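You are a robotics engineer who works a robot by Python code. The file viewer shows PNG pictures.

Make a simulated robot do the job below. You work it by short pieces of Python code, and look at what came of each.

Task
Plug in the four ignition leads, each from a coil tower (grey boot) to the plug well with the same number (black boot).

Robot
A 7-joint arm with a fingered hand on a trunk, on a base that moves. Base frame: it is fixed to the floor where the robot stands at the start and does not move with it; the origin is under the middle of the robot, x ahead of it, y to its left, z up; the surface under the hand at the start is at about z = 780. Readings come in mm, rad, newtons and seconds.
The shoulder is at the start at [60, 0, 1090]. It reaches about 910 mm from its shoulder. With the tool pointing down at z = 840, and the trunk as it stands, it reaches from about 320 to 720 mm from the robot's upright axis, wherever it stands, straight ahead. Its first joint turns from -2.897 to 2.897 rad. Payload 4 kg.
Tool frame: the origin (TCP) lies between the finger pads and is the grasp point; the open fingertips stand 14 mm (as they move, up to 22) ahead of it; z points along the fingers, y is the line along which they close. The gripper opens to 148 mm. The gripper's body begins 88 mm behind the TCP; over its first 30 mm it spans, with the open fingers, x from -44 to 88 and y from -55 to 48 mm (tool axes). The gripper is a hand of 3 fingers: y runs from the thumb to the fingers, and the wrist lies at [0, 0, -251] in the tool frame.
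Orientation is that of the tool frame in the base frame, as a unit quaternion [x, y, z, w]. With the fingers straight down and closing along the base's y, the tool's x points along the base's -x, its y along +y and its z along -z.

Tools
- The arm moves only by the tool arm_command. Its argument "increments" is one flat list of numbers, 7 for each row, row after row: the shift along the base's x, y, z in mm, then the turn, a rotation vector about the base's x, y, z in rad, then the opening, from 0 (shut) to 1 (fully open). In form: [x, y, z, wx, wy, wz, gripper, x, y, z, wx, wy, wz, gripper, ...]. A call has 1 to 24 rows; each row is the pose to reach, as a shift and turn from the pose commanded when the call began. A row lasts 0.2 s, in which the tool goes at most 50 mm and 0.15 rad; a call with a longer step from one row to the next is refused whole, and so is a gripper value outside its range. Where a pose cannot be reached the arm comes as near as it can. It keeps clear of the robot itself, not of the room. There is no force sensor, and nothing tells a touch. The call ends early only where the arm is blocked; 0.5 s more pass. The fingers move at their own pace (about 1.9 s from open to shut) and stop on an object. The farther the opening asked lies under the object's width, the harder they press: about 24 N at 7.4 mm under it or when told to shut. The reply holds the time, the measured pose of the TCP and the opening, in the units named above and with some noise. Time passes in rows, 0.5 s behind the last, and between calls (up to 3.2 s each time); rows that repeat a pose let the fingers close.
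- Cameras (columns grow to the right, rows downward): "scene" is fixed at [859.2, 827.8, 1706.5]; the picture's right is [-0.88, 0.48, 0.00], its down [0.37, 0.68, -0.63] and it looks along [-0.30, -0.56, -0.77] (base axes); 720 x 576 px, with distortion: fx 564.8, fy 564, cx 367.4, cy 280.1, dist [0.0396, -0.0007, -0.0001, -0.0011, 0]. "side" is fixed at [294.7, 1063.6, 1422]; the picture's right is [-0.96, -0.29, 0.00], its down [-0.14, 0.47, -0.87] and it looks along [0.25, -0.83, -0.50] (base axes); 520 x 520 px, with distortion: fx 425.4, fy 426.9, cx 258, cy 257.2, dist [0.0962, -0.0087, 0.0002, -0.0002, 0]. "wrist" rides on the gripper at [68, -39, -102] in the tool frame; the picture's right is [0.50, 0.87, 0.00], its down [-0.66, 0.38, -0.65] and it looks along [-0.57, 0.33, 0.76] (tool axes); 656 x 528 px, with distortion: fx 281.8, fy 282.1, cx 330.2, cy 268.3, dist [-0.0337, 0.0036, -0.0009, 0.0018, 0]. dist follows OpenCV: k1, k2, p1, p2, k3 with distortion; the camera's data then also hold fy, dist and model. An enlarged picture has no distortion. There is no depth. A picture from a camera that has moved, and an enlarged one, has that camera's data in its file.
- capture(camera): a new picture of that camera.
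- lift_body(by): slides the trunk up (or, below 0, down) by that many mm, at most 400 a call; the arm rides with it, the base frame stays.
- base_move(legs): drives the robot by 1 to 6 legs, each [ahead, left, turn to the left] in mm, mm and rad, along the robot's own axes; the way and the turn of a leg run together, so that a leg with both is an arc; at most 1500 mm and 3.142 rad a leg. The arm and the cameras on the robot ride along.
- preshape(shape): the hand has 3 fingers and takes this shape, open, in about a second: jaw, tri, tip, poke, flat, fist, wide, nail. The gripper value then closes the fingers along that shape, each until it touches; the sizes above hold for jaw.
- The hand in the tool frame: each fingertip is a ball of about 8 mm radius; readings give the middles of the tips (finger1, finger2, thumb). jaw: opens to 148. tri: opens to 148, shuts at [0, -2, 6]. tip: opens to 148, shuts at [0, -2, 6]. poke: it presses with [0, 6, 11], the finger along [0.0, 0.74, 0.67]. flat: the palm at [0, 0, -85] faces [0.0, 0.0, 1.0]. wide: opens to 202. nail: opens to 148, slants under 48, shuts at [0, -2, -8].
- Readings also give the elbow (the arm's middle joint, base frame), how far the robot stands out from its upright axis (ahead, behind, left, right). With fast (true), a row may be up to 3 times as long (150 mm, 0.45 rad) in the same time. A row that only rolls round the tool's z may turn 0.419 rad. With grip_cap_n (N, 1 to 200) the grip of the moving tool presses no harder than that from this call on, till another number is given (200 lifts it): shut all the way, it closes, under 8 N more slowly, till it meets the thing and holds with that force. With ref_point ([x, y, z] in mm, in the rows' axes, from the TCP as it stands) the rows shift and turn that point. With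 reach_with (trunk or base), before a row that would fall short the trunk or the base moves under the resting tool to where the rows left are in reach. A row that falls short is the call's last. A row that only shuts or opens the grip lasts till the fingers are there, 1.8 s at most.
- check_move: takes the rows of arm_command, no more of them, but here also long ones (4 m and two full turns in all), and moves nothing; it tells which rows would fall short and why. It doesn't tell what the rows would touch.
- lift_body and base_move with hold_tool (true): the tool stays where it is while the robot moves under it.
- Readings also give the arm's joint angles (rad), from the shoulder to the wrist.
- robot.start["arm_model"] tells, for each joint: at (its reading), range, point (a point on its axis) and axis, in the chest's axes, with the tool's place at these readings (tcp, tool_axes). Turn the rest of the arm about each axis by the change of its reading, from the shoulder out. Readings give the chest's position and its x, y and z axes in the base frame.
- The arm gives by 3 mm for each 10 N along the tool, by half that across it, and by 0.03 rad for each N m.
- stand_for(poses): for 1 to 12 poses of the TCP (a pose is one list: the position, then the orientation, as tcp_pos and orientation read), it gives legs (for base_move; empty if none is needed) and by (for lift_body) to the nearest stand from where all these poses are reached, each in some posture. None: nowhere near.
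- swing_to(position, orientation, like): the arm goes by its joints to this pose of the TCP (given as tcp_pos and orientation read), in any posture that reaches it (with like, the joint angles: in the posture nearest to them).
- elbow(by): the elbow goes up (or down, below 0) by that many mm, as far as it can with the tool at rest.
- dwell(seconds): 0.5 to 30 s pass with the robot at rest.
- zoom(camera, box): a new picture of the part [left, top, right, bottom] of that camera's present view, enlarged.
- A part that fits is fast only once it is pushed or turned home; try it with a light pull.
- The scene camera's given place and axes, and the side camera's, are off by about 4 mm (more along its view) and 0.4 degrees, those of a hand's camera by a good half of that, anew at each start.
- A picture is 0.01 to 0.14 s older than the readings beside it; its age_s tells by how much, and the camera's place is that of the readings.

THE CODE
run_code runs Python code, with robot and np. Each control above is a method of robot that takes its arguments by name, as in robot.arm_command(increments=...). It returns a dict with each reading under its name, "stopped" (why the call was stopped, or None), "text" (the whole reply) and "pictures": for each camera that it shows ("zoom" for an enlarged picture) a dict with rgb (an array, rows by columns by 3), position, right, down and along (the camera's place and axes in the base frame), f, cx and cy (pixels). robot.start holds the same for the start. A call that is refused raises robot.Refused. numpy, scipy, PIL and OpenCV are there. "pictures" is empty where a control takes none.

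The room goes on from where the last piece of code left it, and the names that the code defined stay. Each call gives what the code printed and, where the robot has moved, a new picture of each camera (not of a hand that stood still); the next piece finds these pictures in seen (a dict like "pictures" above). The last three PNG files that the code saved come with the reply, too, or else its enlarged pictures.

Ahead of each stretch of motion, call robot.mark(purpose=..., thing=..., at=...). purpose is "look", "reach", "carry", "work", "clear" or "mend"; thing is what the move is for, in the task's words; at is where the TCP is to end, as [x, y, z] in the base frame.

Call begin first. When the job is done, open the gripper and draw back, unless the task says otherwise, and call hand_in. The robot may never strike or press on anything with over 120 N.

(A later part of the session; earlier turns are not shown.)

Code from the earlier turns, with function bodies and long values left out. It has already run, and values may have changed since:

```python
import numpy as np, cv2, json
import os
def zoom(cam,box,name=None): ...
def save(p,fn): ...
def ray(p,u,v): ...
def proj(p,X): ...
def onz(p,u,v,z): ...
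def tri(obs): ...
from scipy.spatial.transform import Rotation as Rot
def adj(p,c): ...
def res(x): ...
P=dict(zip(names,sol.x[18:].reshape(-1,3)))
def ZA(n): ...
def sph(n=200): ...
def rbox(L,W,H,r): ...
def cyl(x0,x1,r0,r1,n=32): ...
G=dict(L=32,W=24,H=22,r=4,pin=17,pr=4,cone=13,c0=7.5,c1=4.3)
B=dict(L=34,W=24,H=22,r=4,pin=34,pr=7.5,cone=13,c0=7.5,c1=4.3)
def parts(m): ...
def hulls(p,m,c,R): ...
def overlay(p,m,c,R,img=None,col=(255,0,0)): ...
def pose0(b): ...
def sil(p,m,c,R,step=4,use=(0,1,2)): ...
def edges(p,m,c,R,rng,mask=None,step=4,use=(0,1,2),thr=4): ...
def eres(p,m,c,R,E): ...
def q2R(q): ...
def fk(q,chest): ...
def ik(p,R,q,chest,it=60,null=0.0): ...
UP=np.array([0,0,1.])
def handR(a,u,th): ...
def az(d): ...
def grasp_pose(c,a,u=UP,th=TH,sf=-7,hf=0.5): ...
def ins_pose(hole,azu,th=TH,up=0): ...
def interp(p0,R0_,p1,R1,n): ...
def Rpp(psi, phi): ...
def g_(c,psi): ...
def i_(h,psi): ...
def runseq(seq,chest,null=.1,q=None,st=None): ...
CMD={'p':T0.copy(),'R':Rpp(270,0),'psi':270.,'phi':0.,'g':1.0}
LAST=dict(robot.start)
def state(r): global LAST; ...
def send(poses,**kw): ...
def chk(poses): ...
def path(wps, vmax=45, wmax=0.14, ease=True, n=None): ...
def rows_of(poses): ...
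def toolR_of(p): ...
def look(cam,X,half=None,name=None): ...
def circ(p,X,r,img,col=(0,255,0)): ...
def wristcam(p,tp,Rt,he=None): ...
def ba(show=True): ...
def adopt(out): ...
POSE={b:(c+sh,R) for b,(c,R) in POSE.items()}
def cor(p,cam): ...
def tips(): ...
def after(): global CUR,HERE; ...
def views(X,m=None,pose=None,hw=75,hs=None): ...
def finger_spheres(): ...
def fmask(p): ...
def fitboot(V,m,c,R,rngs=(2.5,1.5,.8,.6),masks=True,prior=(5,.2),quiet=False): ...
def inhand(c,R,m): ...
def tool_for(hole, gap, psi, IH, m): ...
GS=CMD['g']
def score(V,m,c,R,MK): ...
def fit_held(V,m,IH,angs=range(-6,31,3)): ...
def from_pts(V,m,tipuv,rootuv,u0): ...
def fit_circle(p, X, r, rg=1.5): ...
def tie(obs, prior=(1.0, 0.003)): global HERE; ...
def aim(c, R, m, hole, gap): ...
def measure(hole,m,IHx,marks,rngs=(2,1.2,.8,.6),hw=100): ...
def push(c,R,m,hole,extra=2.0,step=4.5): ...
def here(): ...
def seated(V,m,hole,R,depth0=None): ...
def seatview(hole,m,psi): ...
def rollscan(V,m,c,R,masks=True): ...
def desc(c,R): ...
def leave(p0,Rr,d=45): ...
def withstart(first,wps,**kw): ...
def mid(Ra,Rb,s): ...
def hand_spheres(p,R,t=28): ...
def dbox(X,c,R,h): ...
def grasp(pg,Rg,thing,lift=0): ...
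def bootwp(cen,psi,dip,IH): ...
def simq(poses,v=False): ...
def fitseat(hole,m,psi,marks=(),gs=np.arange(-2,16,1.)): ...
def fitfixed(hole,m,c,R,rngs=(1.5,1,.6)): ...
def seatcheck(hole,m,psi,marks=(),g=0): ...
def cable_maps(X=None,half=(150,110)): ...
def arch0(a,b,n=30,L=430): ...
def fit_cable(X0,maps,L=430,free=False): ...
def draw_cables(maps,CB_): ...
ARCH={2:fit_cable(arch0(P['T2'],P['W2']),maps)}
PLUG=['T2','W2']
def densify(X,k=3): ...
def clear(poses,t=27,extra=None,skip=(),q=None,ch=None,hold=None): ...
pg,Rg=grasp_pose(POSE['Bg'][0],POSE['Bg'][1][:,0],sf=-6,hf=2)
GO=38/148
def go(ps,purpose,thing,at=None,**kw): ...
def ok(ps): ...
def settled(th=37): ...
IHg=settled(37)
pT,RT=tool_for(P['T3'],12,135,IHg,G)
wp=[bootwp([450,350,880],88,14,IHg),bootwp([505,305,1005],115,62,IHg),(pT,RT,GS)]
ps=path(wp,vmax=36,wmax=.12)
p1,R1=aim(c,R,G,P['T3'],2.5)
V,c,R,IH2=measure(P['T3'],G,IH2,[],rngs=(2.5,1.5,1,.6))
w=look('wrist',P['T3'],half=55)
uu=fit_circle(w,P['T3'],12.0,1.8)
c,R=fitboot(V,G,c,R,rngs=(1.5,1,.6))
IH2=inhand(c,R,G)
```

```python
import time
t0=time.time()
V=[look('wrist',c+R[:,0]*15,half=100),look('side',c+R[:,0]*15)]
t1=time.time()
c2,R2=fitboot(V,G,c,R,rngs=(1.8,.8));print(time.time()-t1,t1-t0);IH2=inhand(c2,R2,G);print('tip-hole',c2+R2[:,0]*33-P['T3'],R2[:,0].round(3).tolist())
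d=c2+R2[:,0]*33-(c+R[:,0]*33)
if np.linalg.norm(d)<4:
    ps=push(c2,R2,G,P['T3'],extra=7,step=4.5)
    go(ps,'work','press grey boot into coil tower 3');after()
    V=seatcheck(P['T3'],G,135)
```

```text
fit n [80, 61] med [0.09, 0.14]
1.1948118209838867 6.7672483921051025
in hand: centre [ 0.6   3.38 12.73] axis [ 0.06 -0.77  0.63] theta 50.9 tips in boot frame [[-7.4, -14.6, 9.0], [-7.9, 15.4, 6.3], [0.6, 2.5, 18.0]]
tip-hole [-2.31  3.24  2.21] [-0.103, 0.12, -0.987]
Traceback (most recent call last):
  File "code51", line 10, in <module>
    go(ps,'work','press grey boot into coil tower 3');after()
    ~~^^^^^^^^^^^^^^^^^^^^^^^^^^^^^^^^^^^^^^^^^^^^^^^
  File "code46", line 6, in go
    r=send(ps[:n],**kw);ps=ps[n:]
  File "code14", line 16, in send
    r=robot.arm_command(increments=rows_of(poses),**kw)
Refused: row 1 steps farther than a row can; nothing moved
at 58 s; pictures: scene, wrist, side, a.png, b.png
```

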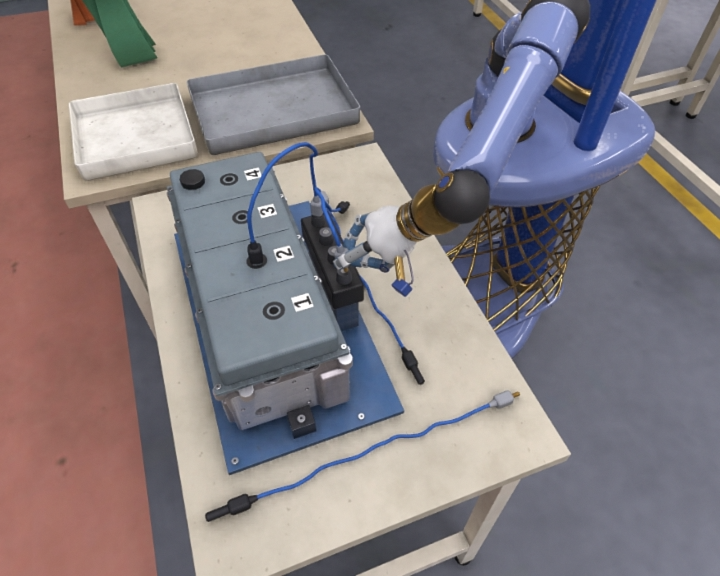

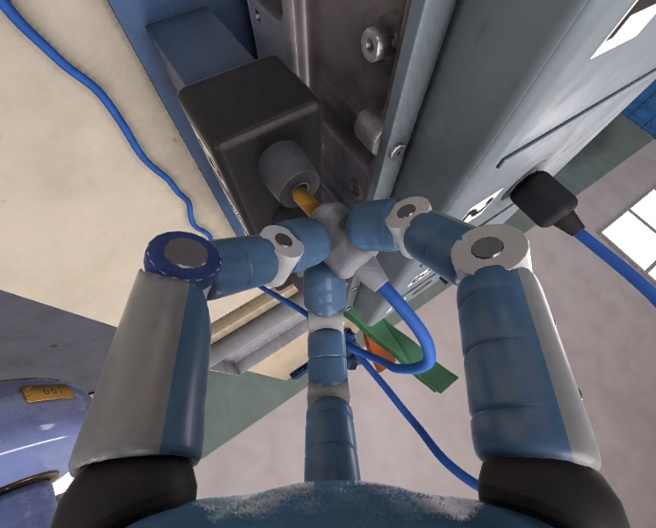

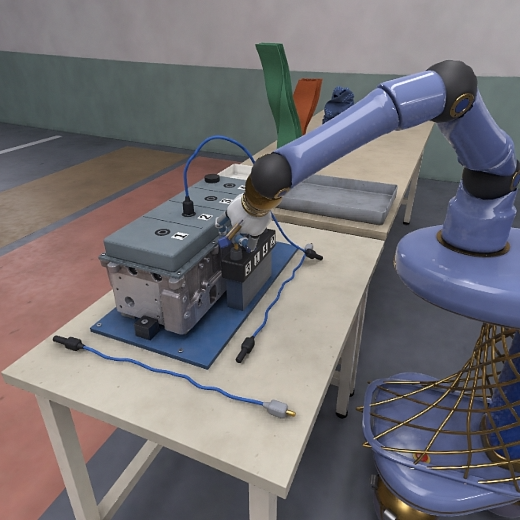

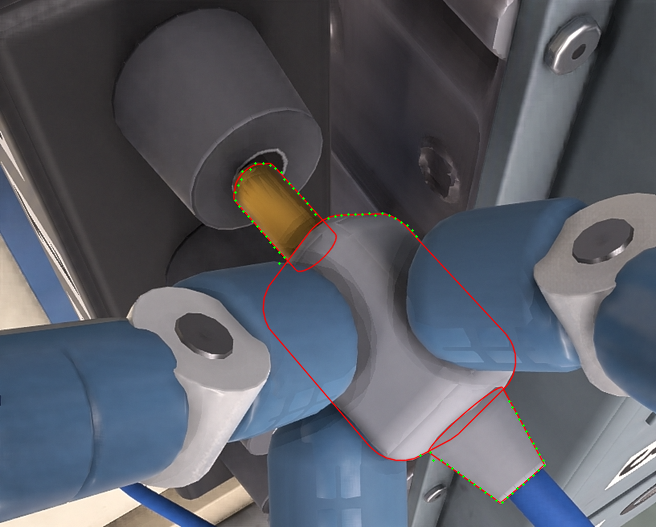

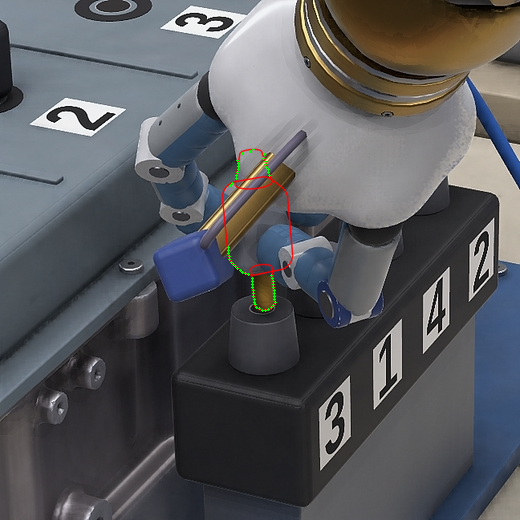

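```python
def push(c,R,m,hole,extra=2.0,step=4.5,bias=np.zeros(3)):
    tip=c+R[:,0]*(m['pin']+m['L']/2);gap=tip[2]-hole[2];g0=min(gap,2.0)
    p1,R1=aim(c,R,m,hole+bias,g0);tot=g0+m['pin']+extra;n=int(np.ceil(tot/step))
    k=int(np.ceil(max(Rot.from_matrix(R1@CMD['R'].T).magnitude()/.07,np.linalg.norm(p1-CMD['p'])/8,1)))
    pre=[(CMD['p']+(p1-CMD['p'])*s,mid(CMD['R'],R1,s),CMD['g']) for s in np.arange(1,k+1)/k]
    return pre+[(p1-UP*tot*j/n,R1,CMD['g']) for j in range(1,n+1)]
V=[look('wrist',c+R[:,0]*15,half=100),look('side',c+R[:,0]*15)]
c3,R3=fitboot(V,G,c2,R2,rngs=(1.8,.8));IH2=inhand(c3,R3,G);print('tip-hole',c3+R3[:,0]*33-P['T3'],R3[:,0].round(3).tolist())
d=c3+R3[:,0]*33-(c2+R2[:,0]*33)
if np.linalg.norm(d)<4:
    ps=push(c3,R3,G,P['T3'],extra=7,step=4.5,bias=-az(135)*.5)
    go(ps,'work','press grey boot into coil tower 3');after()
    V=seatcheck(P['T3'],G,135)
```

```text
fit n [83, 62] med [0.08, 0.12]
in hand: centre [ 0.82  3.18 12.34] axis [ 0.08 -0.79  0.6 ] theta 53.0 tips in boot frame [[-6.8, -14.5, 8.9], [-7.8, 15.5, 6.1], [1.3, 2.8, 17.5]]
tip-hole [-2.79  4.91  2.56] [-0.114, 0.157, -0.981]
{'stopped': None, 'clock': 60.6, 'tcp_pos': [579.8, 261.3, 971.9], 'orientation': [0.821, 0.352, 0.135, 0.429], 'width': 28.2, 'fingertips': [[17.1, 7.0, 2.1], [-14.8, 5.2, 2.5], [0.0, -5.6, -2.3]], 'joint angles': [-1.129, 0.949, -0.546, 1.3, -0.557, 1.11, 1.826]}
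meas-cmd [-1.53  1.83  4.54] [-0.25 -0.42  0.02]
at 61 s; pictures: scene, wrist, side, a.png
```

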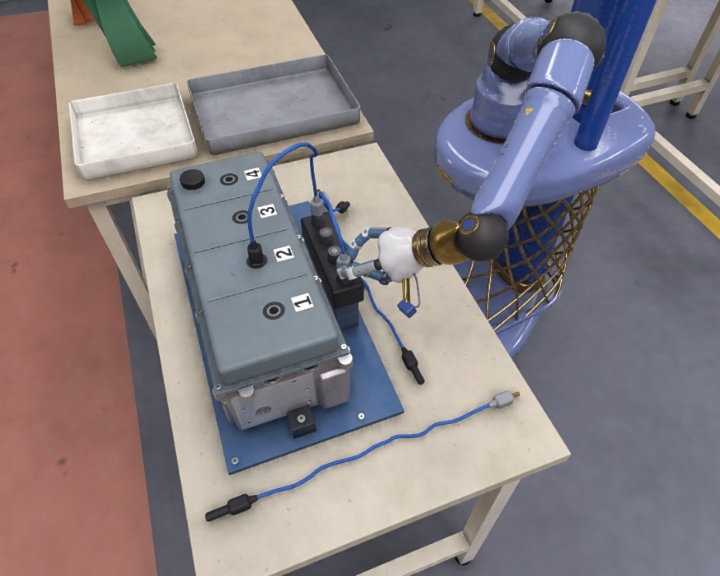

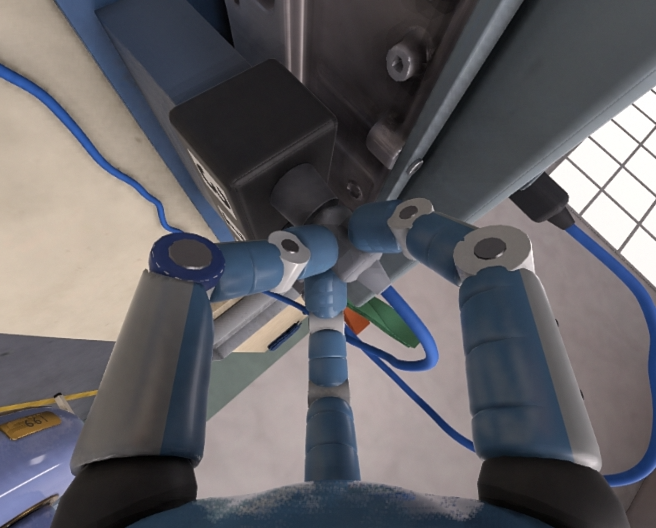

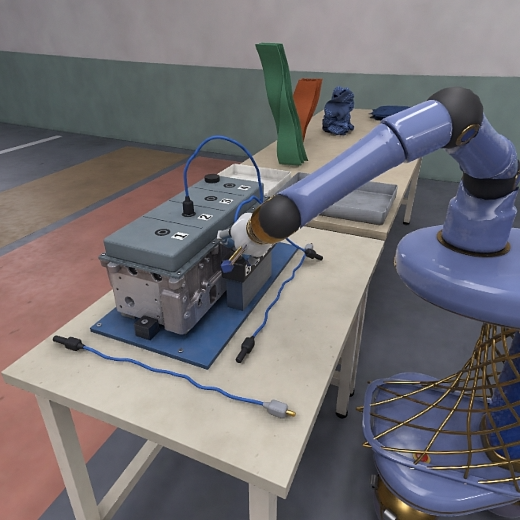

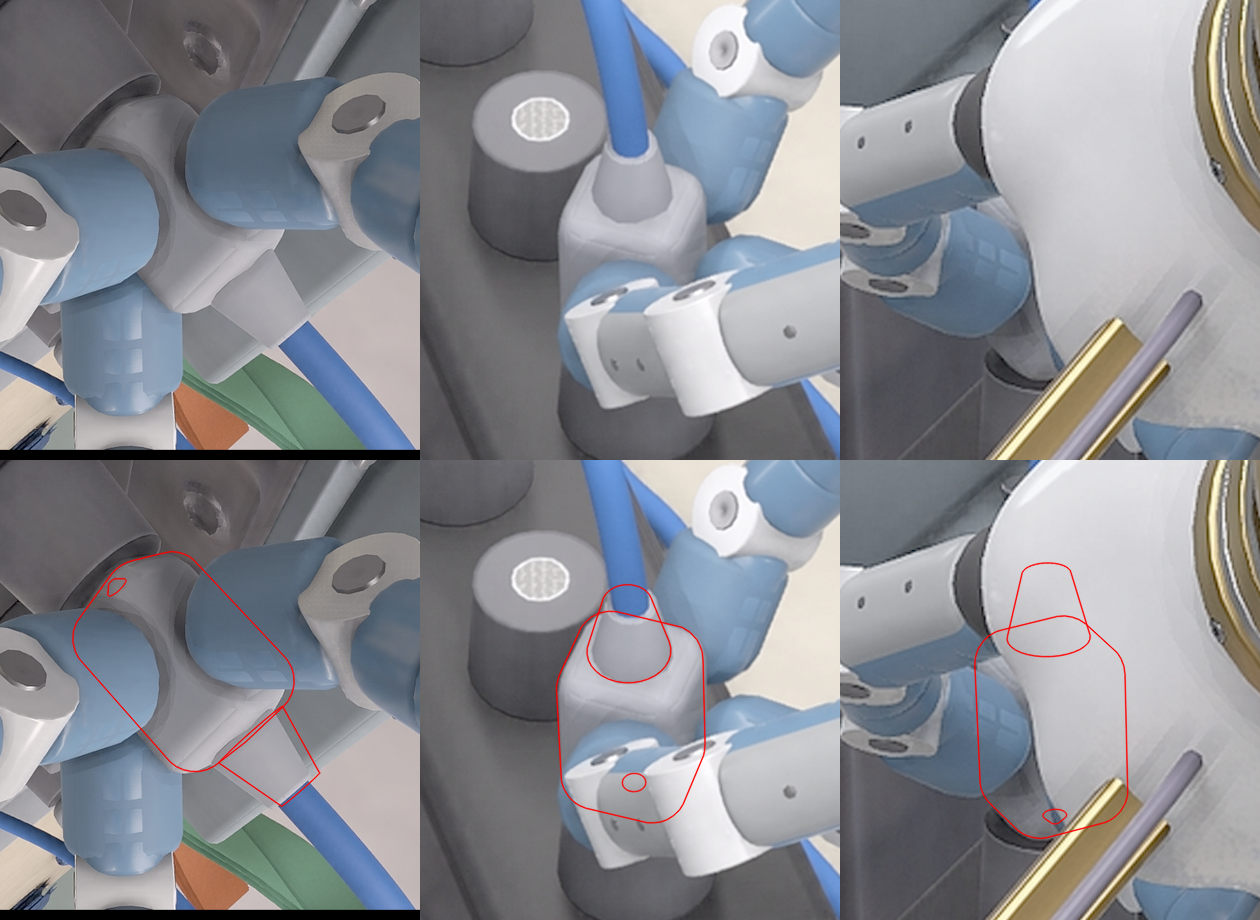

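```python
def pull(thing,extra=4.0):
    d=LAST['tcp_pos'][2]-CMD['p'][2];p1=CMD['p'].copy();R1=CMD['R']
    go([(p1+UP*d*.8,R1,GS),(p1+UP*(d+extra),R1,GS)],'work','light pull on '+thing);after()
pull('grey boot in coil tower 3');PLUG.append('T3')
V=seatcheck(P['T3'],G,135)
b=look('scene',np.array([450,-20,815.]));save(b,'b.png');d=look('side',np.array([450,-20,815.]));save(d,'c.png')
```

```text
{'stopped': None, 'clock': 61.5, 'tcp_pos': [579.7, 261.0, 974.0], 'orientation': [0.823, 0.352, 0.132, 0.426], 'width': 27.9, 'fingertips': [[15.9, 5.3, 2.1], [-15.9, 3.6, 3.0], [0.2, -8.5, -1.4]], 'joint angles': [-1.127, 0.939, -0.545, 1.304, -0.553, 1.112, 1.813]}
meas-cmd [-1.63  1.53 -1.9 ] [ 0.01  0.02 -0.16]
at 62 s; pictures: scene, wrist, side, a.png, b.png, c.png
```

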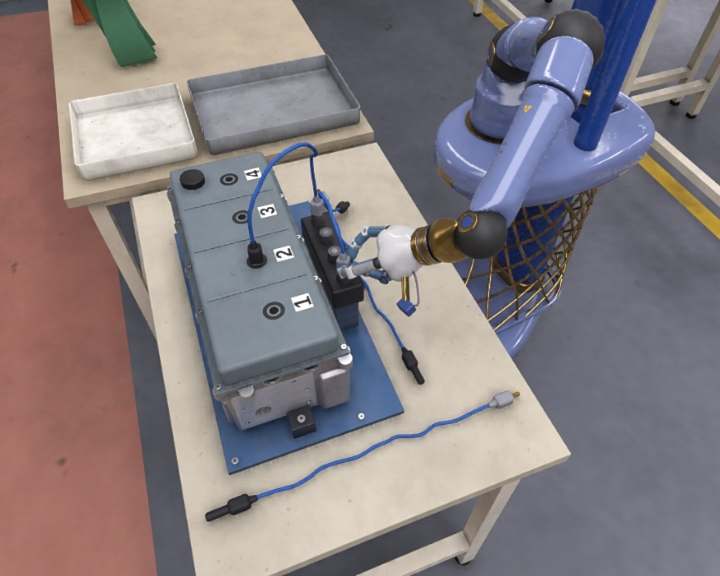

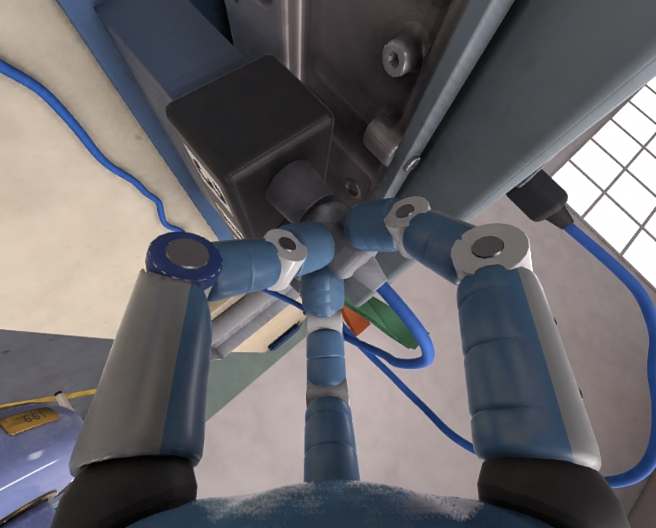

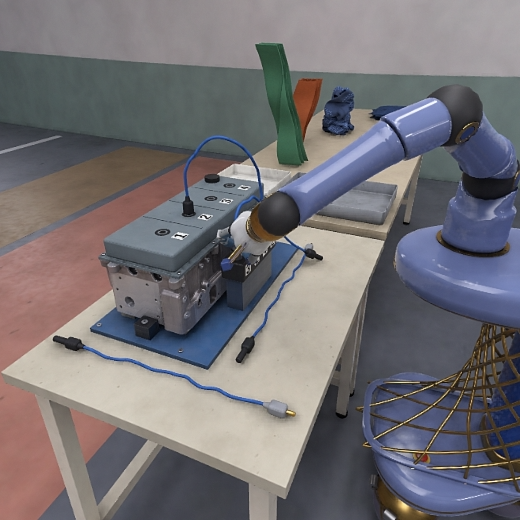

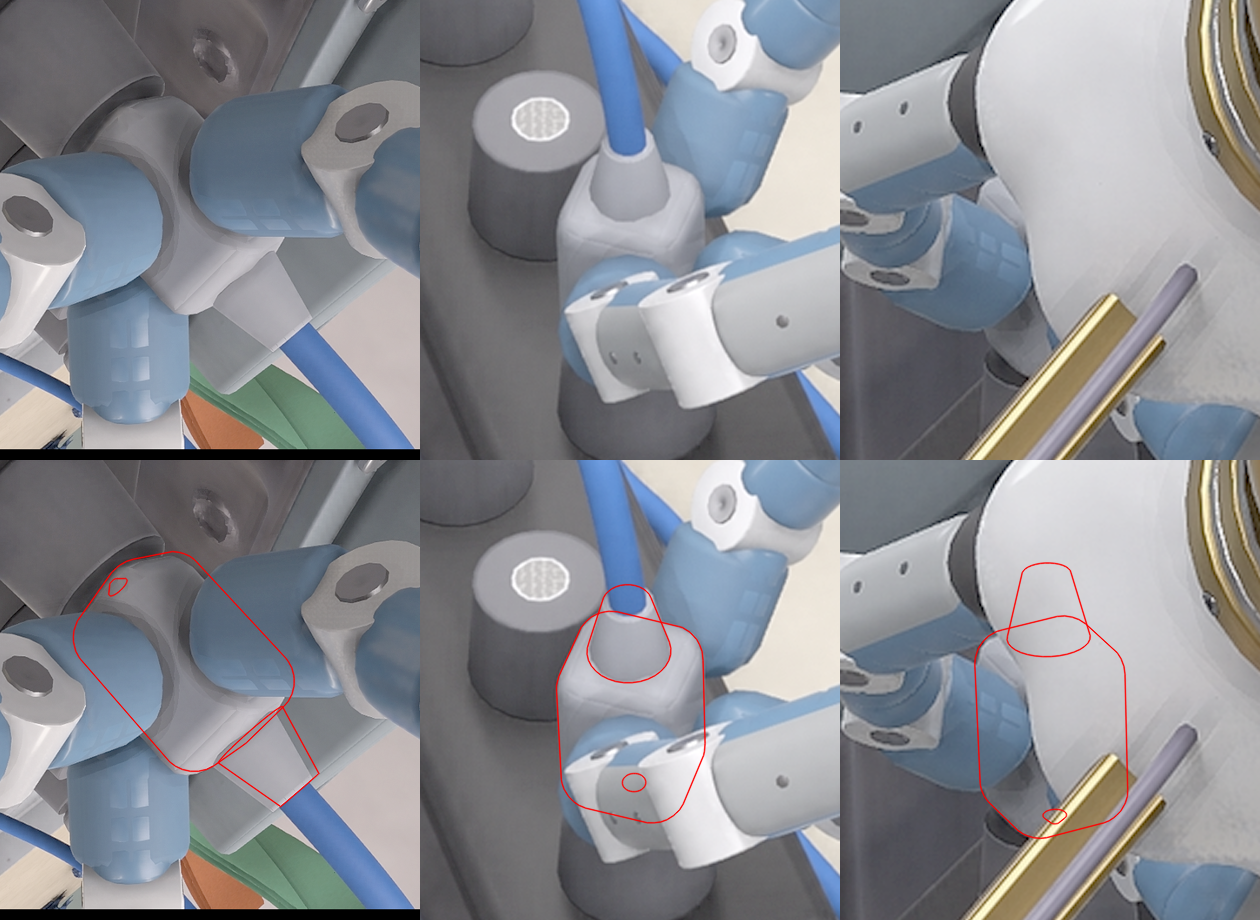

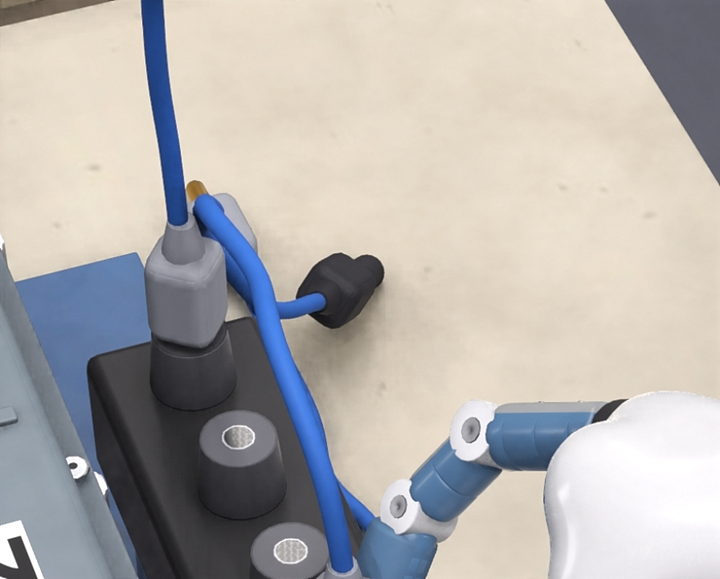

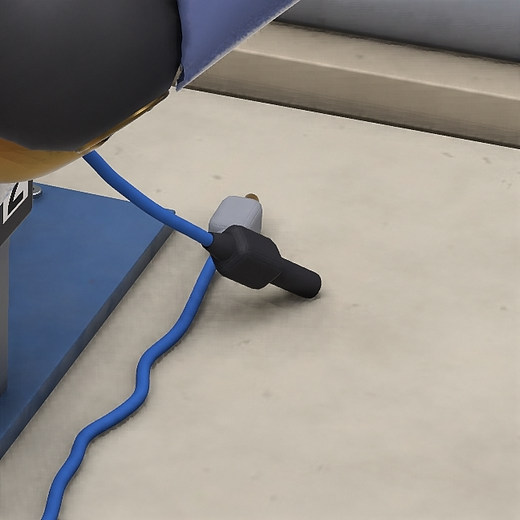

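```python
c,R=from_pts([b,d],B,[(371,267),(313,286)],[(319,302),(211,241)],UP)
c,R=rollscan([b,d],B,c,R,masks=False);desc(c,R);CB=(c,R)
save(cv2.resize(np.vstack([np.hstack([overlay(b,B,c,R)[220:350,270:420],b['rgb'][220:350,270:420]]),np.hstack([overlay(d,B,c,R)[190:320,190:340],d['rgb'][190:320,190:340]])]),None,fx=4,fy=4,interpolation=cv2.INTER_CUBIC),'a.png');os.remove('b.png')
```

```text
len 78.7 [0.8, 0.8] [0.3, 0.3]
[(145, -45), (121, -30), (103, -15), (147, 0), (151, 15), (150, 30)]
fit n [79, 92] med [0.09, 0.09]
centre [458.45 -25.07 812.55] azimuth 227.8 dip 34.4 roll 22.8 up face [-0.64 -0.12  0.76]
at 62 s; pictures: a.png
```

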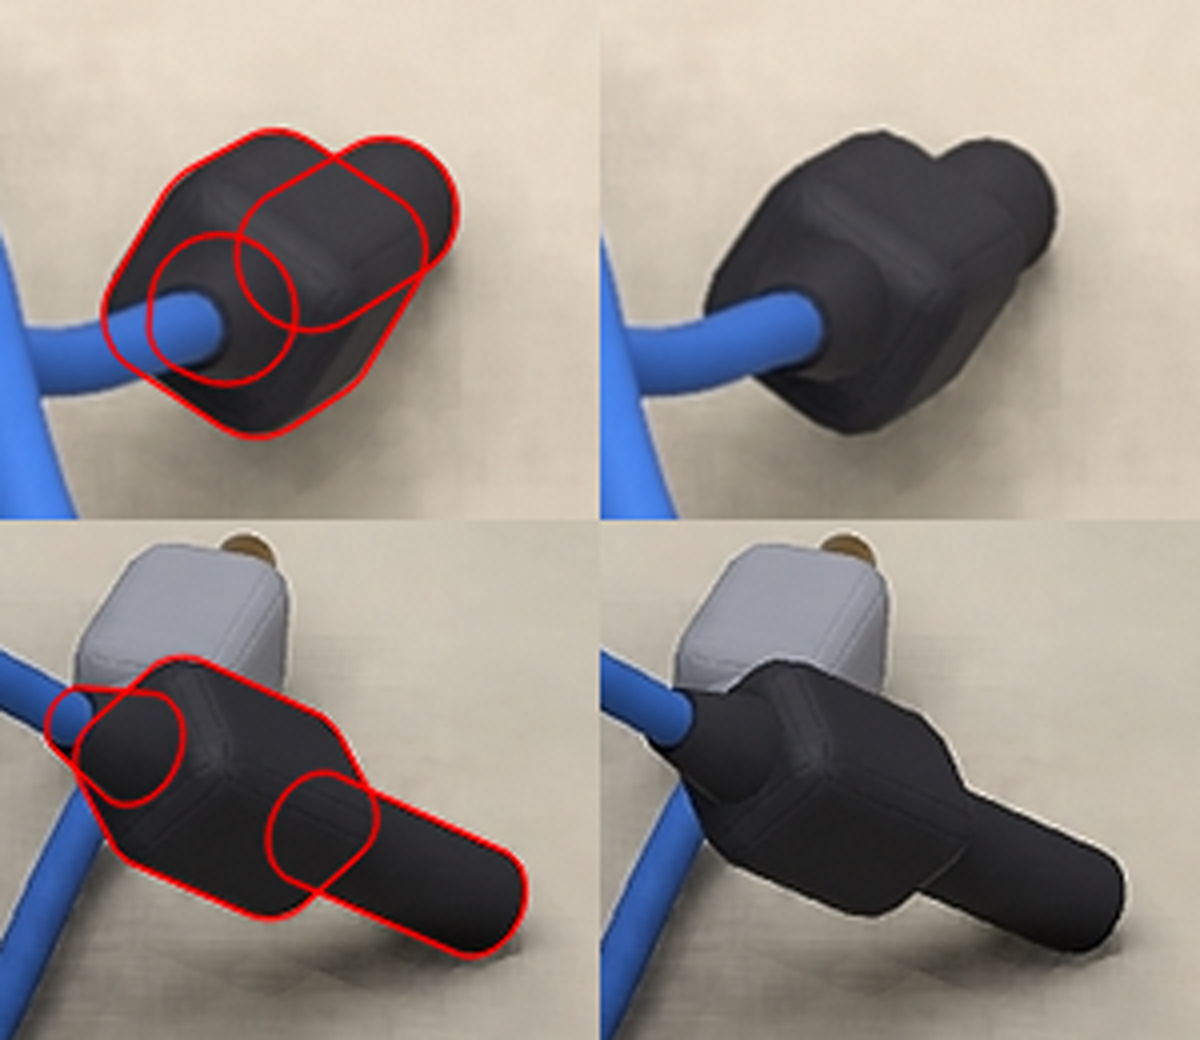

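```python
def free_arch(T,c,R,n=30,L=430):
    a=T+UP*46;b=c-R[:,0]*29
    for h in np.arange(20,400,2):
        t=np.linspace(0,1,200)[:,None];X=(1-t)**3*a+3*(1-t)**2*t*(a+UP*h)+3*(1-t)*t*t*(b-R[:,0]*h*.7)+t**3*b
        s=np.r_[0,np.cumsum(np.linalg.norm(np.diff(X,axis=0),axis=1))]
        if s[-1]>=L:break
    return np.stack([np.interp(np.linspace(0,s[-1],n),s,X[:,k]) for k in range(3)],1)
maps=cable_maps(np.array([550,120,980.]),(100,90))
FA3=fit_cable(free_arch(P['T3'],*CB),maps);draw_cables(maps,[FA3,ARCH[2]]);print(FA3[::3].round())
pg,Rg=grasp_pose(CB[0],CB[1][:,0],CB[1][:,2],sf=-4.5,hf=1);pre=pg-Rg[:,2]*50
p0,Rr=CMD['p']-UP*2+np.array([-1,1,0]),CMD['R']
wp=[(leave(p0,Rr,45),Rr,GO),(np.array([455,190,1005.]),mid(Rr,Rg,.45),GO),(pre-Rg[:,2]*45+[-15,10,0],mid(Rr,Rg,.95),GO),(pre,Rg,GO)]
ps=withstart([(p0,Rr,GO)]*2,wp,vmax=42,wmax=.135);q=clear(ps[2:],extra={'free':FA3});clear([(pg,Rg,GO)],q=q,extra={'free':FA3});ok(ps)
```

```text
[[ 590.  252.  999.]
 [ 590.  238. 1036.]
 [ 586.  200. 1048.]
 [ 580.  157. 1043.]
 [ 571.  122. 1022.]
 [ 556.   99.  985.]
 [ 537.   83.  943.]
 [ 521.   62.  905.]
 [ 508.   35.  875.]
 [ 490.   10.  847.]]
15 rows; end q [-0.49  0.55 -0.33  2.08 -0.35  0.63 -0.07] min|q6| 0.63 err 0.0 maxstep 0.20
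{'coil': (23.9, 0, 22), 'towers': (15.5, 0, 22), 'T3': (8.7, 0, 11), 'archfree': (13.9, 0, 11)}
1 rows; end q [-0.45  0.67 -0.34  2.09 -0.36  0.5  -0.06] min|q6| 0.50 err 0.0 maxstep 0.13
{'table': (17.8, 0, 0), 'archfree': (19.1, 0, 0)}
every row is in reach
at 62 s; pictures: scene, wrist, side, a.png, b.png
```

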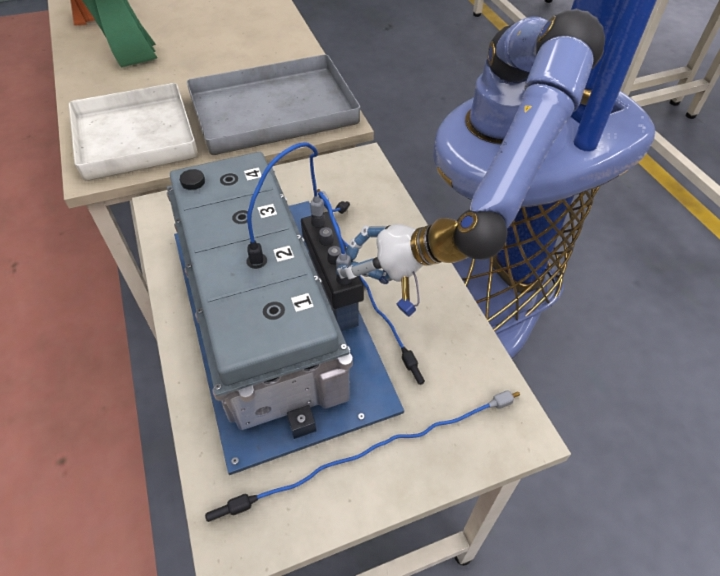

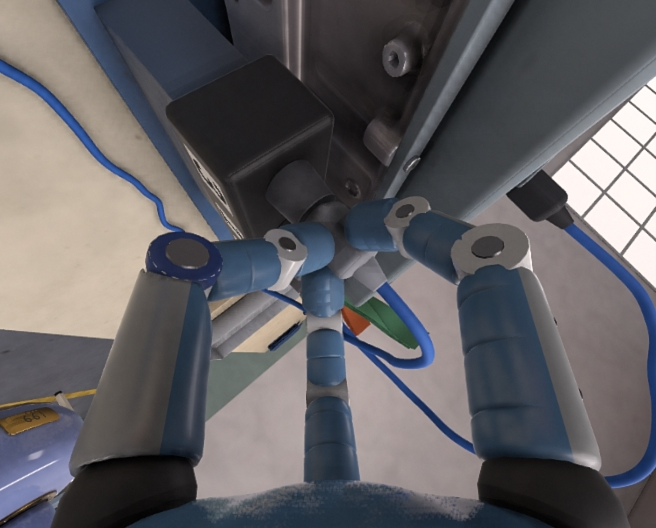

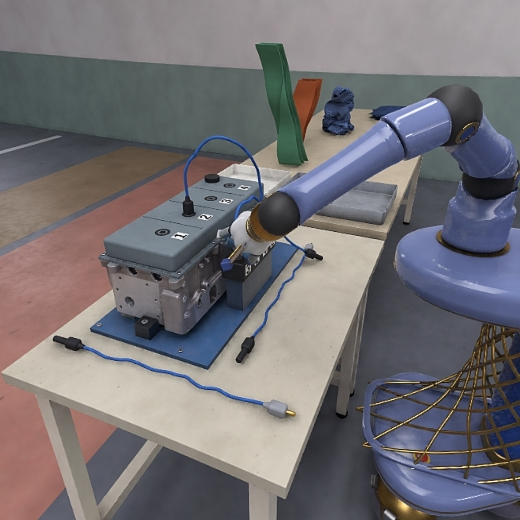

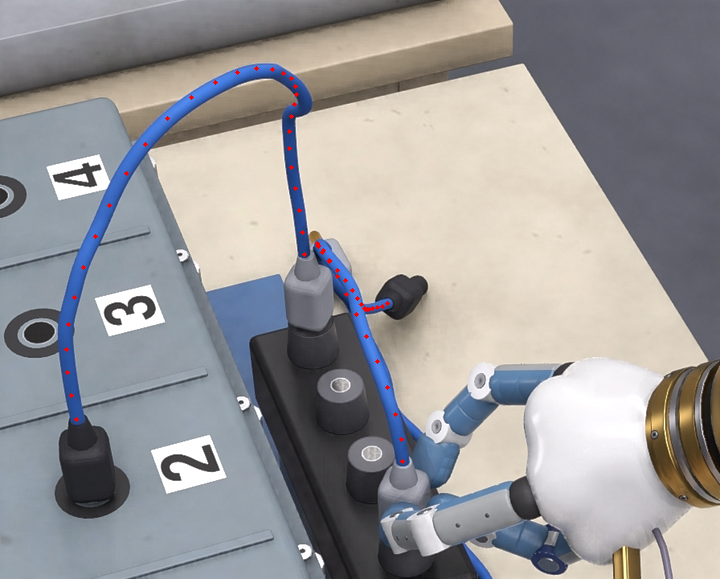

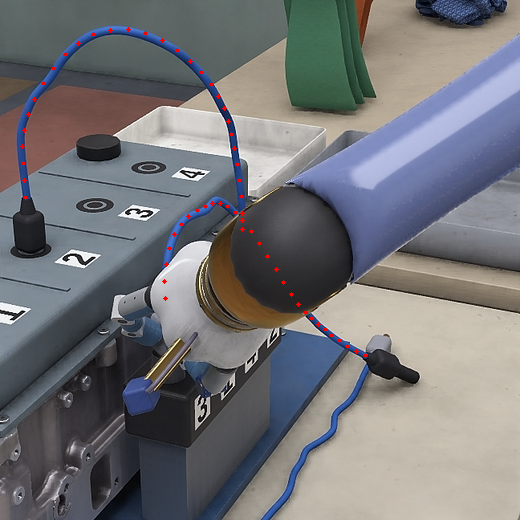

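```python
go(ps,'reach','black boot of the lead on tower 3',at=pg);after()
V=views(CB[0]+CB[1][:,0]*8,hw=75)
c,R=fitboot(V,B,*CB,rngs=(3,2,1,.6));desc(c,R)
```

```text
{'stopped': None, 'clock': 65.3, 'tcp_pos': [450.4, -7.2, 871.5], 'orientation': [0.472, 0.861, -0.163, 0.097], 'width': 38.5, 'fingertips': [[24.3, 12.7, 6.8], [-22.2, 12.9, 5.8], [-0.2, -26.7, 6.2]], 'joint angles': [-0.478, 0.541, -0.304, 2.084, -0.375, 0.639, -0.045]}
meas-cmd [ 0.16 -0.01  1.59] [-0.08  0.04 -0.02]
fit n [142, 74, 74] med [0.14, 0.09, 0.12]
centre [458.73 -24.24 813.2 ] azimuth 227.8 dip 34.4 roll 24.5 up face [-0.65 -0.1   0.75]
at 65 s; pictures: scene, wrist, side, a.png, b.png, c.png
```

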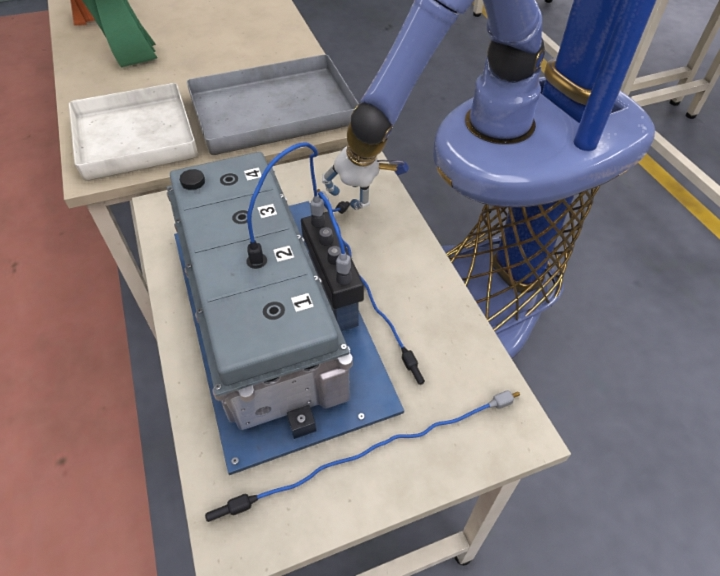

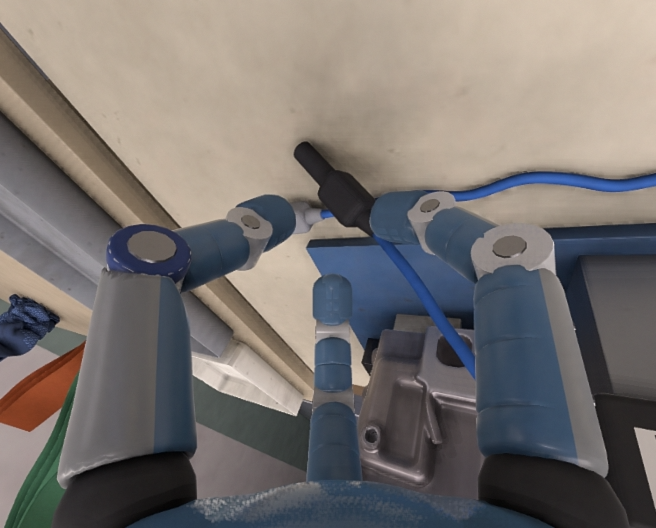

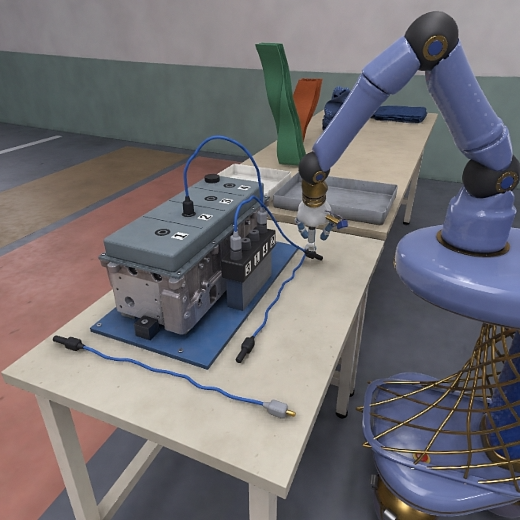

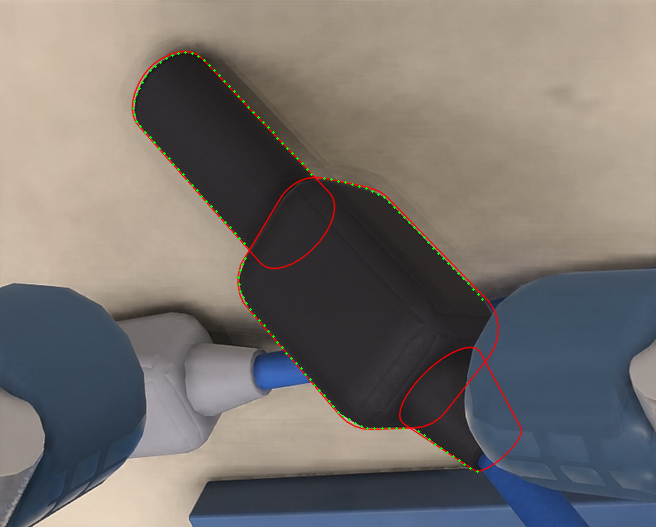

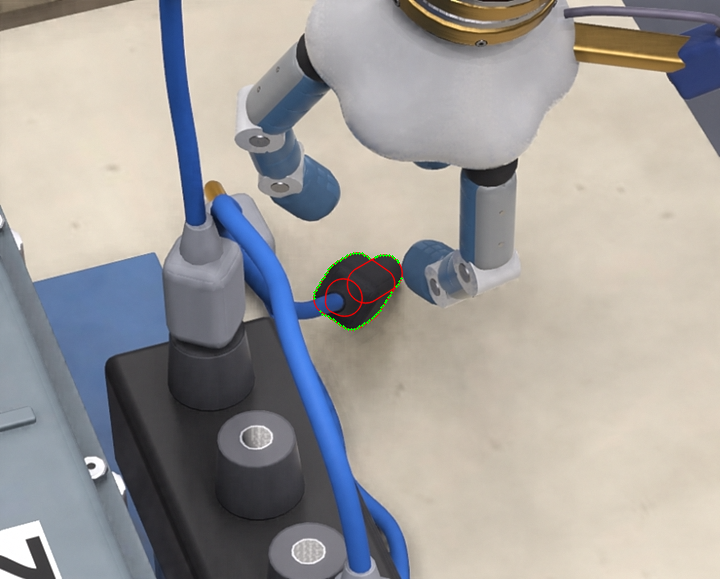

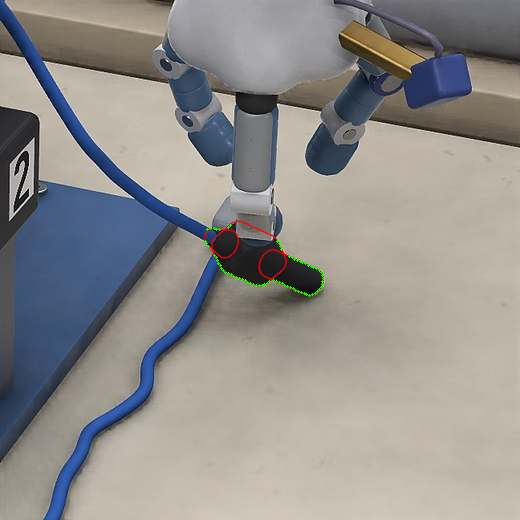

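```python
CB=(c,R);pg,Rg=grasp_pose(c,R[:,0],R[:,2],sf=-4.5,hf=1)
IHg=settled(36)
def asif(p,R,g,fn):
    keep=dict(CMD);CMD.update(p=p,R=R,g=g)
    try: return fn()
    finally: CMD.update(keep)
def over(T,ps,IH,A):
    out=[]
    for p,R_,g in ps:
        X=free_arch(T,p+R_@IH[0],R_@IH[1],n=80);Ad=densify(A);d=np.linalg.norm(X[:,None,:2]-Ad[None,:,:2],axis=2);i,j=np.unravel_index(np.argmin(d),d.shape)
        out.append(round(X[i,2]-Ad[j,2]) if d[i,j]<5 else None)
    return out
def plan3():
    pT,RT=tool_for(P['W3'],12,255,IHg,B)
    wp=[bootwp([462,-10,910],226,42,IHg),bootwp([490,40,1120],235,45,IHg),bootwp([580,70,1200],252,55,IHg),bootwp([675,85,1165],258,76,IHg),(pT,RT,GS)]
    return path(wp,vmax=38,wmax=.12)
ps3=asif(pg,Rg,GS,plan3);q=clear([(pg,Rg,GO)]);clear(ps3,t=18,q=q,hold=(*IHg,B));simq([(pg,Rg,GO)]+ps3,True);print(over(P['T3'],ps3,IHg,ARCH[2]));ok([(pg,Rg,GO)]+ps3)
```

```text
1 rows; end q [-0.47  0.67 -0.34  2.1  -0.4   0.49  0.02] min|q6| 0.49 err 0.0 maxstep 0.15
{'table': (18.0, 0, 0)}
20 rows; end q [ 0.24  0.92  0.38  0.78  0.32  1.33 -1.38] min|q6| 0.54 err 7.3 maxstep 0.25
{'engine': (11.7, 19, 48), 'table': (9.5, 0, 48)}
[451. -25. 824.] [-0.47  0.67 -0.34  2.1  -0.4   0.49  0.02] 0.0
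[452. -24. 837.] [-0.39  0.62 -0.27  2.09 -0.38  0.54 -0.09] 0.0
[453. -21. 861.] [-0.26  0.56 -0.17  2.05 -0.32  0.65 -0.28] 0.0
[455. -18. 887.] [-0.15  0.51 -0.08  1.99 -0.24  0.77 -0.47] 0.0
[458. -13. 923.] [-0.07  0.47 -0.01  1.91 -0.17  0.93 -0.64] 0.0
[461.  -7. 959.] [-0.04  0.43  0.01  1.84 -0.13  1.06 -0.71] 0.0
[465.   1. 997.] [-0.04  0.38  0.03  1.77 -0.12  1.18 -0.73] 0.0
[ 468.    9. 1031.] [-0.06  0.34  0.03  1.71 -0.12  1.27 -0.73] 0.0
[ 473.   18. 1068.] [-0.07  0.31  0.04  1.64 -0.12  1.35 -0.73] 0.0
[ 479.   28. 1104.] [-0.09  0.29  0.06  1.55 -0.13  1.44 -0.74] 0.0
[ 489.   38. 1139.] [-0.1   0.29  0.07  1.45 -0.13  1.51 -0.8 ] 0.0
[ 510.   46. 1168.] [-0.1   0.33  0.09  1.29 -0.12  1.59 -0.88] 0.0
[ 538.   54. 1194.] [-0.08  0.42  0.1   1.08 -0.11  1.68 -0.98] 0.0
[ 569.   61. 1209.] [-0.06  0.53  0.12  0.85 -0.07  1.77 -1.08] 0.0
[ 599.   66. 1208.] [-0.03  0.65  0.15  0.66 -0.01  1.81 -1.16] 0.0
[ 630.   69. 1198.] [ 0.    0.81  0.19  0.4   0.05  1.87 -1.2 ] 0.0
[ 659.   72. 1183.] [ 0.05  0.9   0.24  0.33  0.12  1.83 -1.23] 7.2
[ 681.   77. 1161.] [ 0.09  0.97  0.29  0.3   0.18  1.76 -1.25] 5.2
[ 696.   81. 1126.] [ 0.15  0.95  0.33  0.49  0.24  1.58 -1.29] 0.0
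[ 705.   85. 1089.] [ 0.21  0.92  0.36  0.71  0.29  1.4  -1.35] 0.0
[ 707.   87. 1072.] [ 0.24  0.92  0.38  0.78  0.32  1.33 -1.38] 0.0
21 rows; end q [ 0.24  0.92  0.38  0.78  0.32  1.33 -1.38] min |q6| 0.49 err 7.2 maxstep 0.25
[None, None, None, None, None, None, None, None, None, None, None, None, 126, 115, 96, 76, 59, 42, 27, 21]
would fall short: row 17, 18 (row 17: joint 6 at its end (1 is at the shoulder); short by 23.0 mm and 0.087 rad; another posture of the arm reaches the last pose; with reach_with the robot looks for a place from which the rows are in reach)
at 65 s; pictures: scene, wrist, side
```

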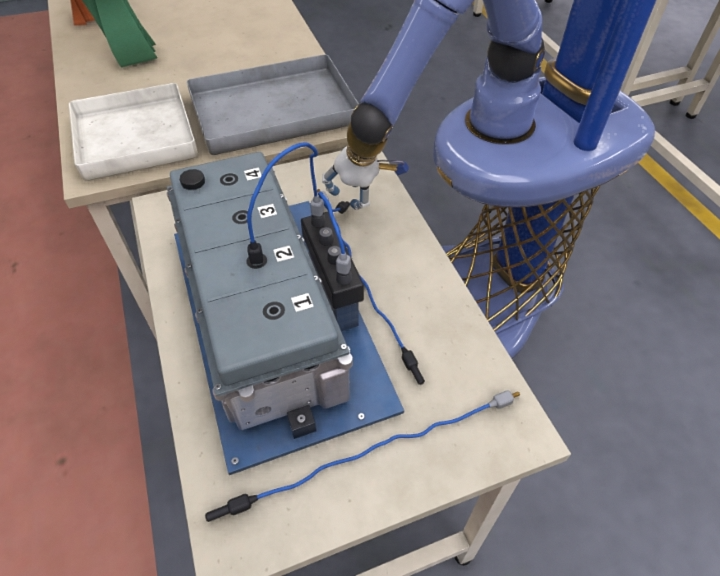

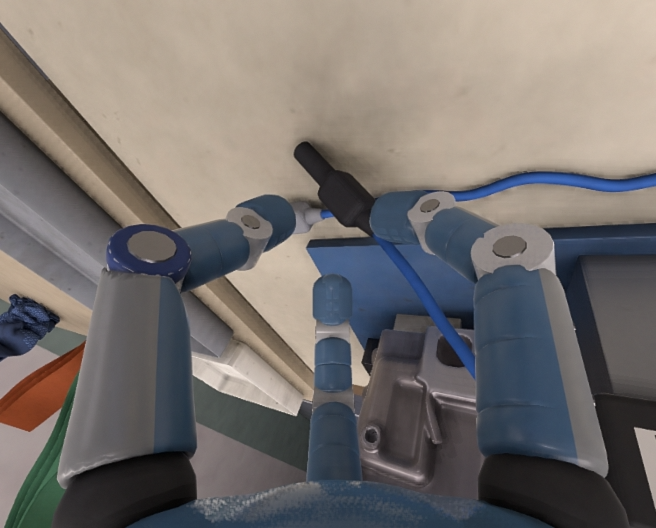

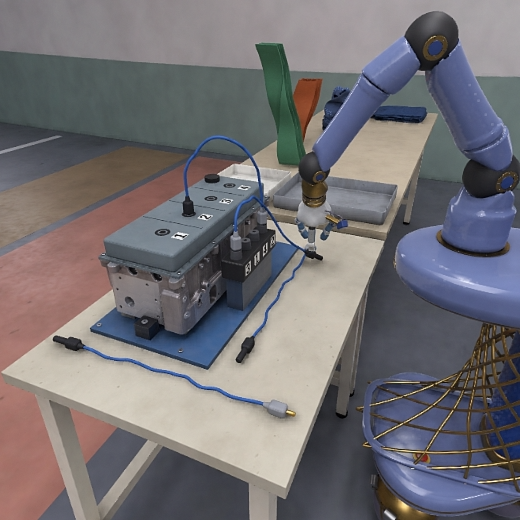

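```python
def plan3():
    pT,RT=tool_for(P['W3'],12,250,IHg,B)
    wp=[bootwp([462,-12,910],226,44,IHg),bootwp([490,25,1085],232,56,IHg),bootwp([575,55,1155],245,70,IHg),bootwp([668,78,1125],250,85,IHg),(pT,RT,GS)]
    return path(wp,vmax=38,wmax=.12)
ps3=asif(pg,Rg,GS,plan3);clear(ps3,t=18,q=q,hold=(*IHg,B));print(over(P['T3'],ps3,IHg,ARCH[2]))
if ok([(pg,Rg,GO)]+ps3):
    grasp(pg,Rg,'black boot of the lead on tower 3')
    V=[look('wrist',CB[0]+CB[1][:,0]*10,half=100),look('side',CB[0])]
    c,R=fitboot(V,B,CB[0]+CB[1][:,2]*2,CB[1],rngs=(3,2,1,.6));desc(c,R);IH=inhand(c,R,B);os.remove('c.png')
```

```text
18 rows; end q [ 0.18  0.83  0.22  0.91  0.46  1.24 -1.39] min|q6| 0.53 err 0.0 maxstep 0.19
{'engine': (11.7, 17, 48), 'table': (8.2, 0, 48)}
[None, None, None, None, None, None, None, None, None, None, None, 118, 91, 69, 52, 38, 23, 21]
every row is in reach
{'stopped': None, 'clock': 68.2, 'tcp_pos': [449.8, -23.7, 823.8], 'orientation': [0.48, 0.855, -0.164, 0.106], 'width': 28.2, 'fingertips': [[17.1, 4.7, 3.6], [-15.2, 3.8, 2.6], [0.6, -11.3, 0.2]], 'joint angles': [-0.471, 0.663, -0.333, 2.101, -0.401, 0.492, 0.012]}
meas-cmd [-1.2   0.92 -0.2 ] [ 0.18  0.08 -0.06]
fit n [93, 46] med [0.07, 0.13]
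centre [455.95 -26.36 814.53] azimuth 225.2 dip 37.3 roll 43.6 up face [-0.8   0.18  0.58]
in hand: centre [-1.41  5.36  9.63] axis [ 0.05 -0.65  0.76] theta 40.4 tips in boot frame [[-3.2, -15.9, 10.7], [-5.1, 14.7, 0.6], [3.7, 5.0, 18.2]]
at 68 s; pictures: scene, wrist, side, a.png, b.png
```

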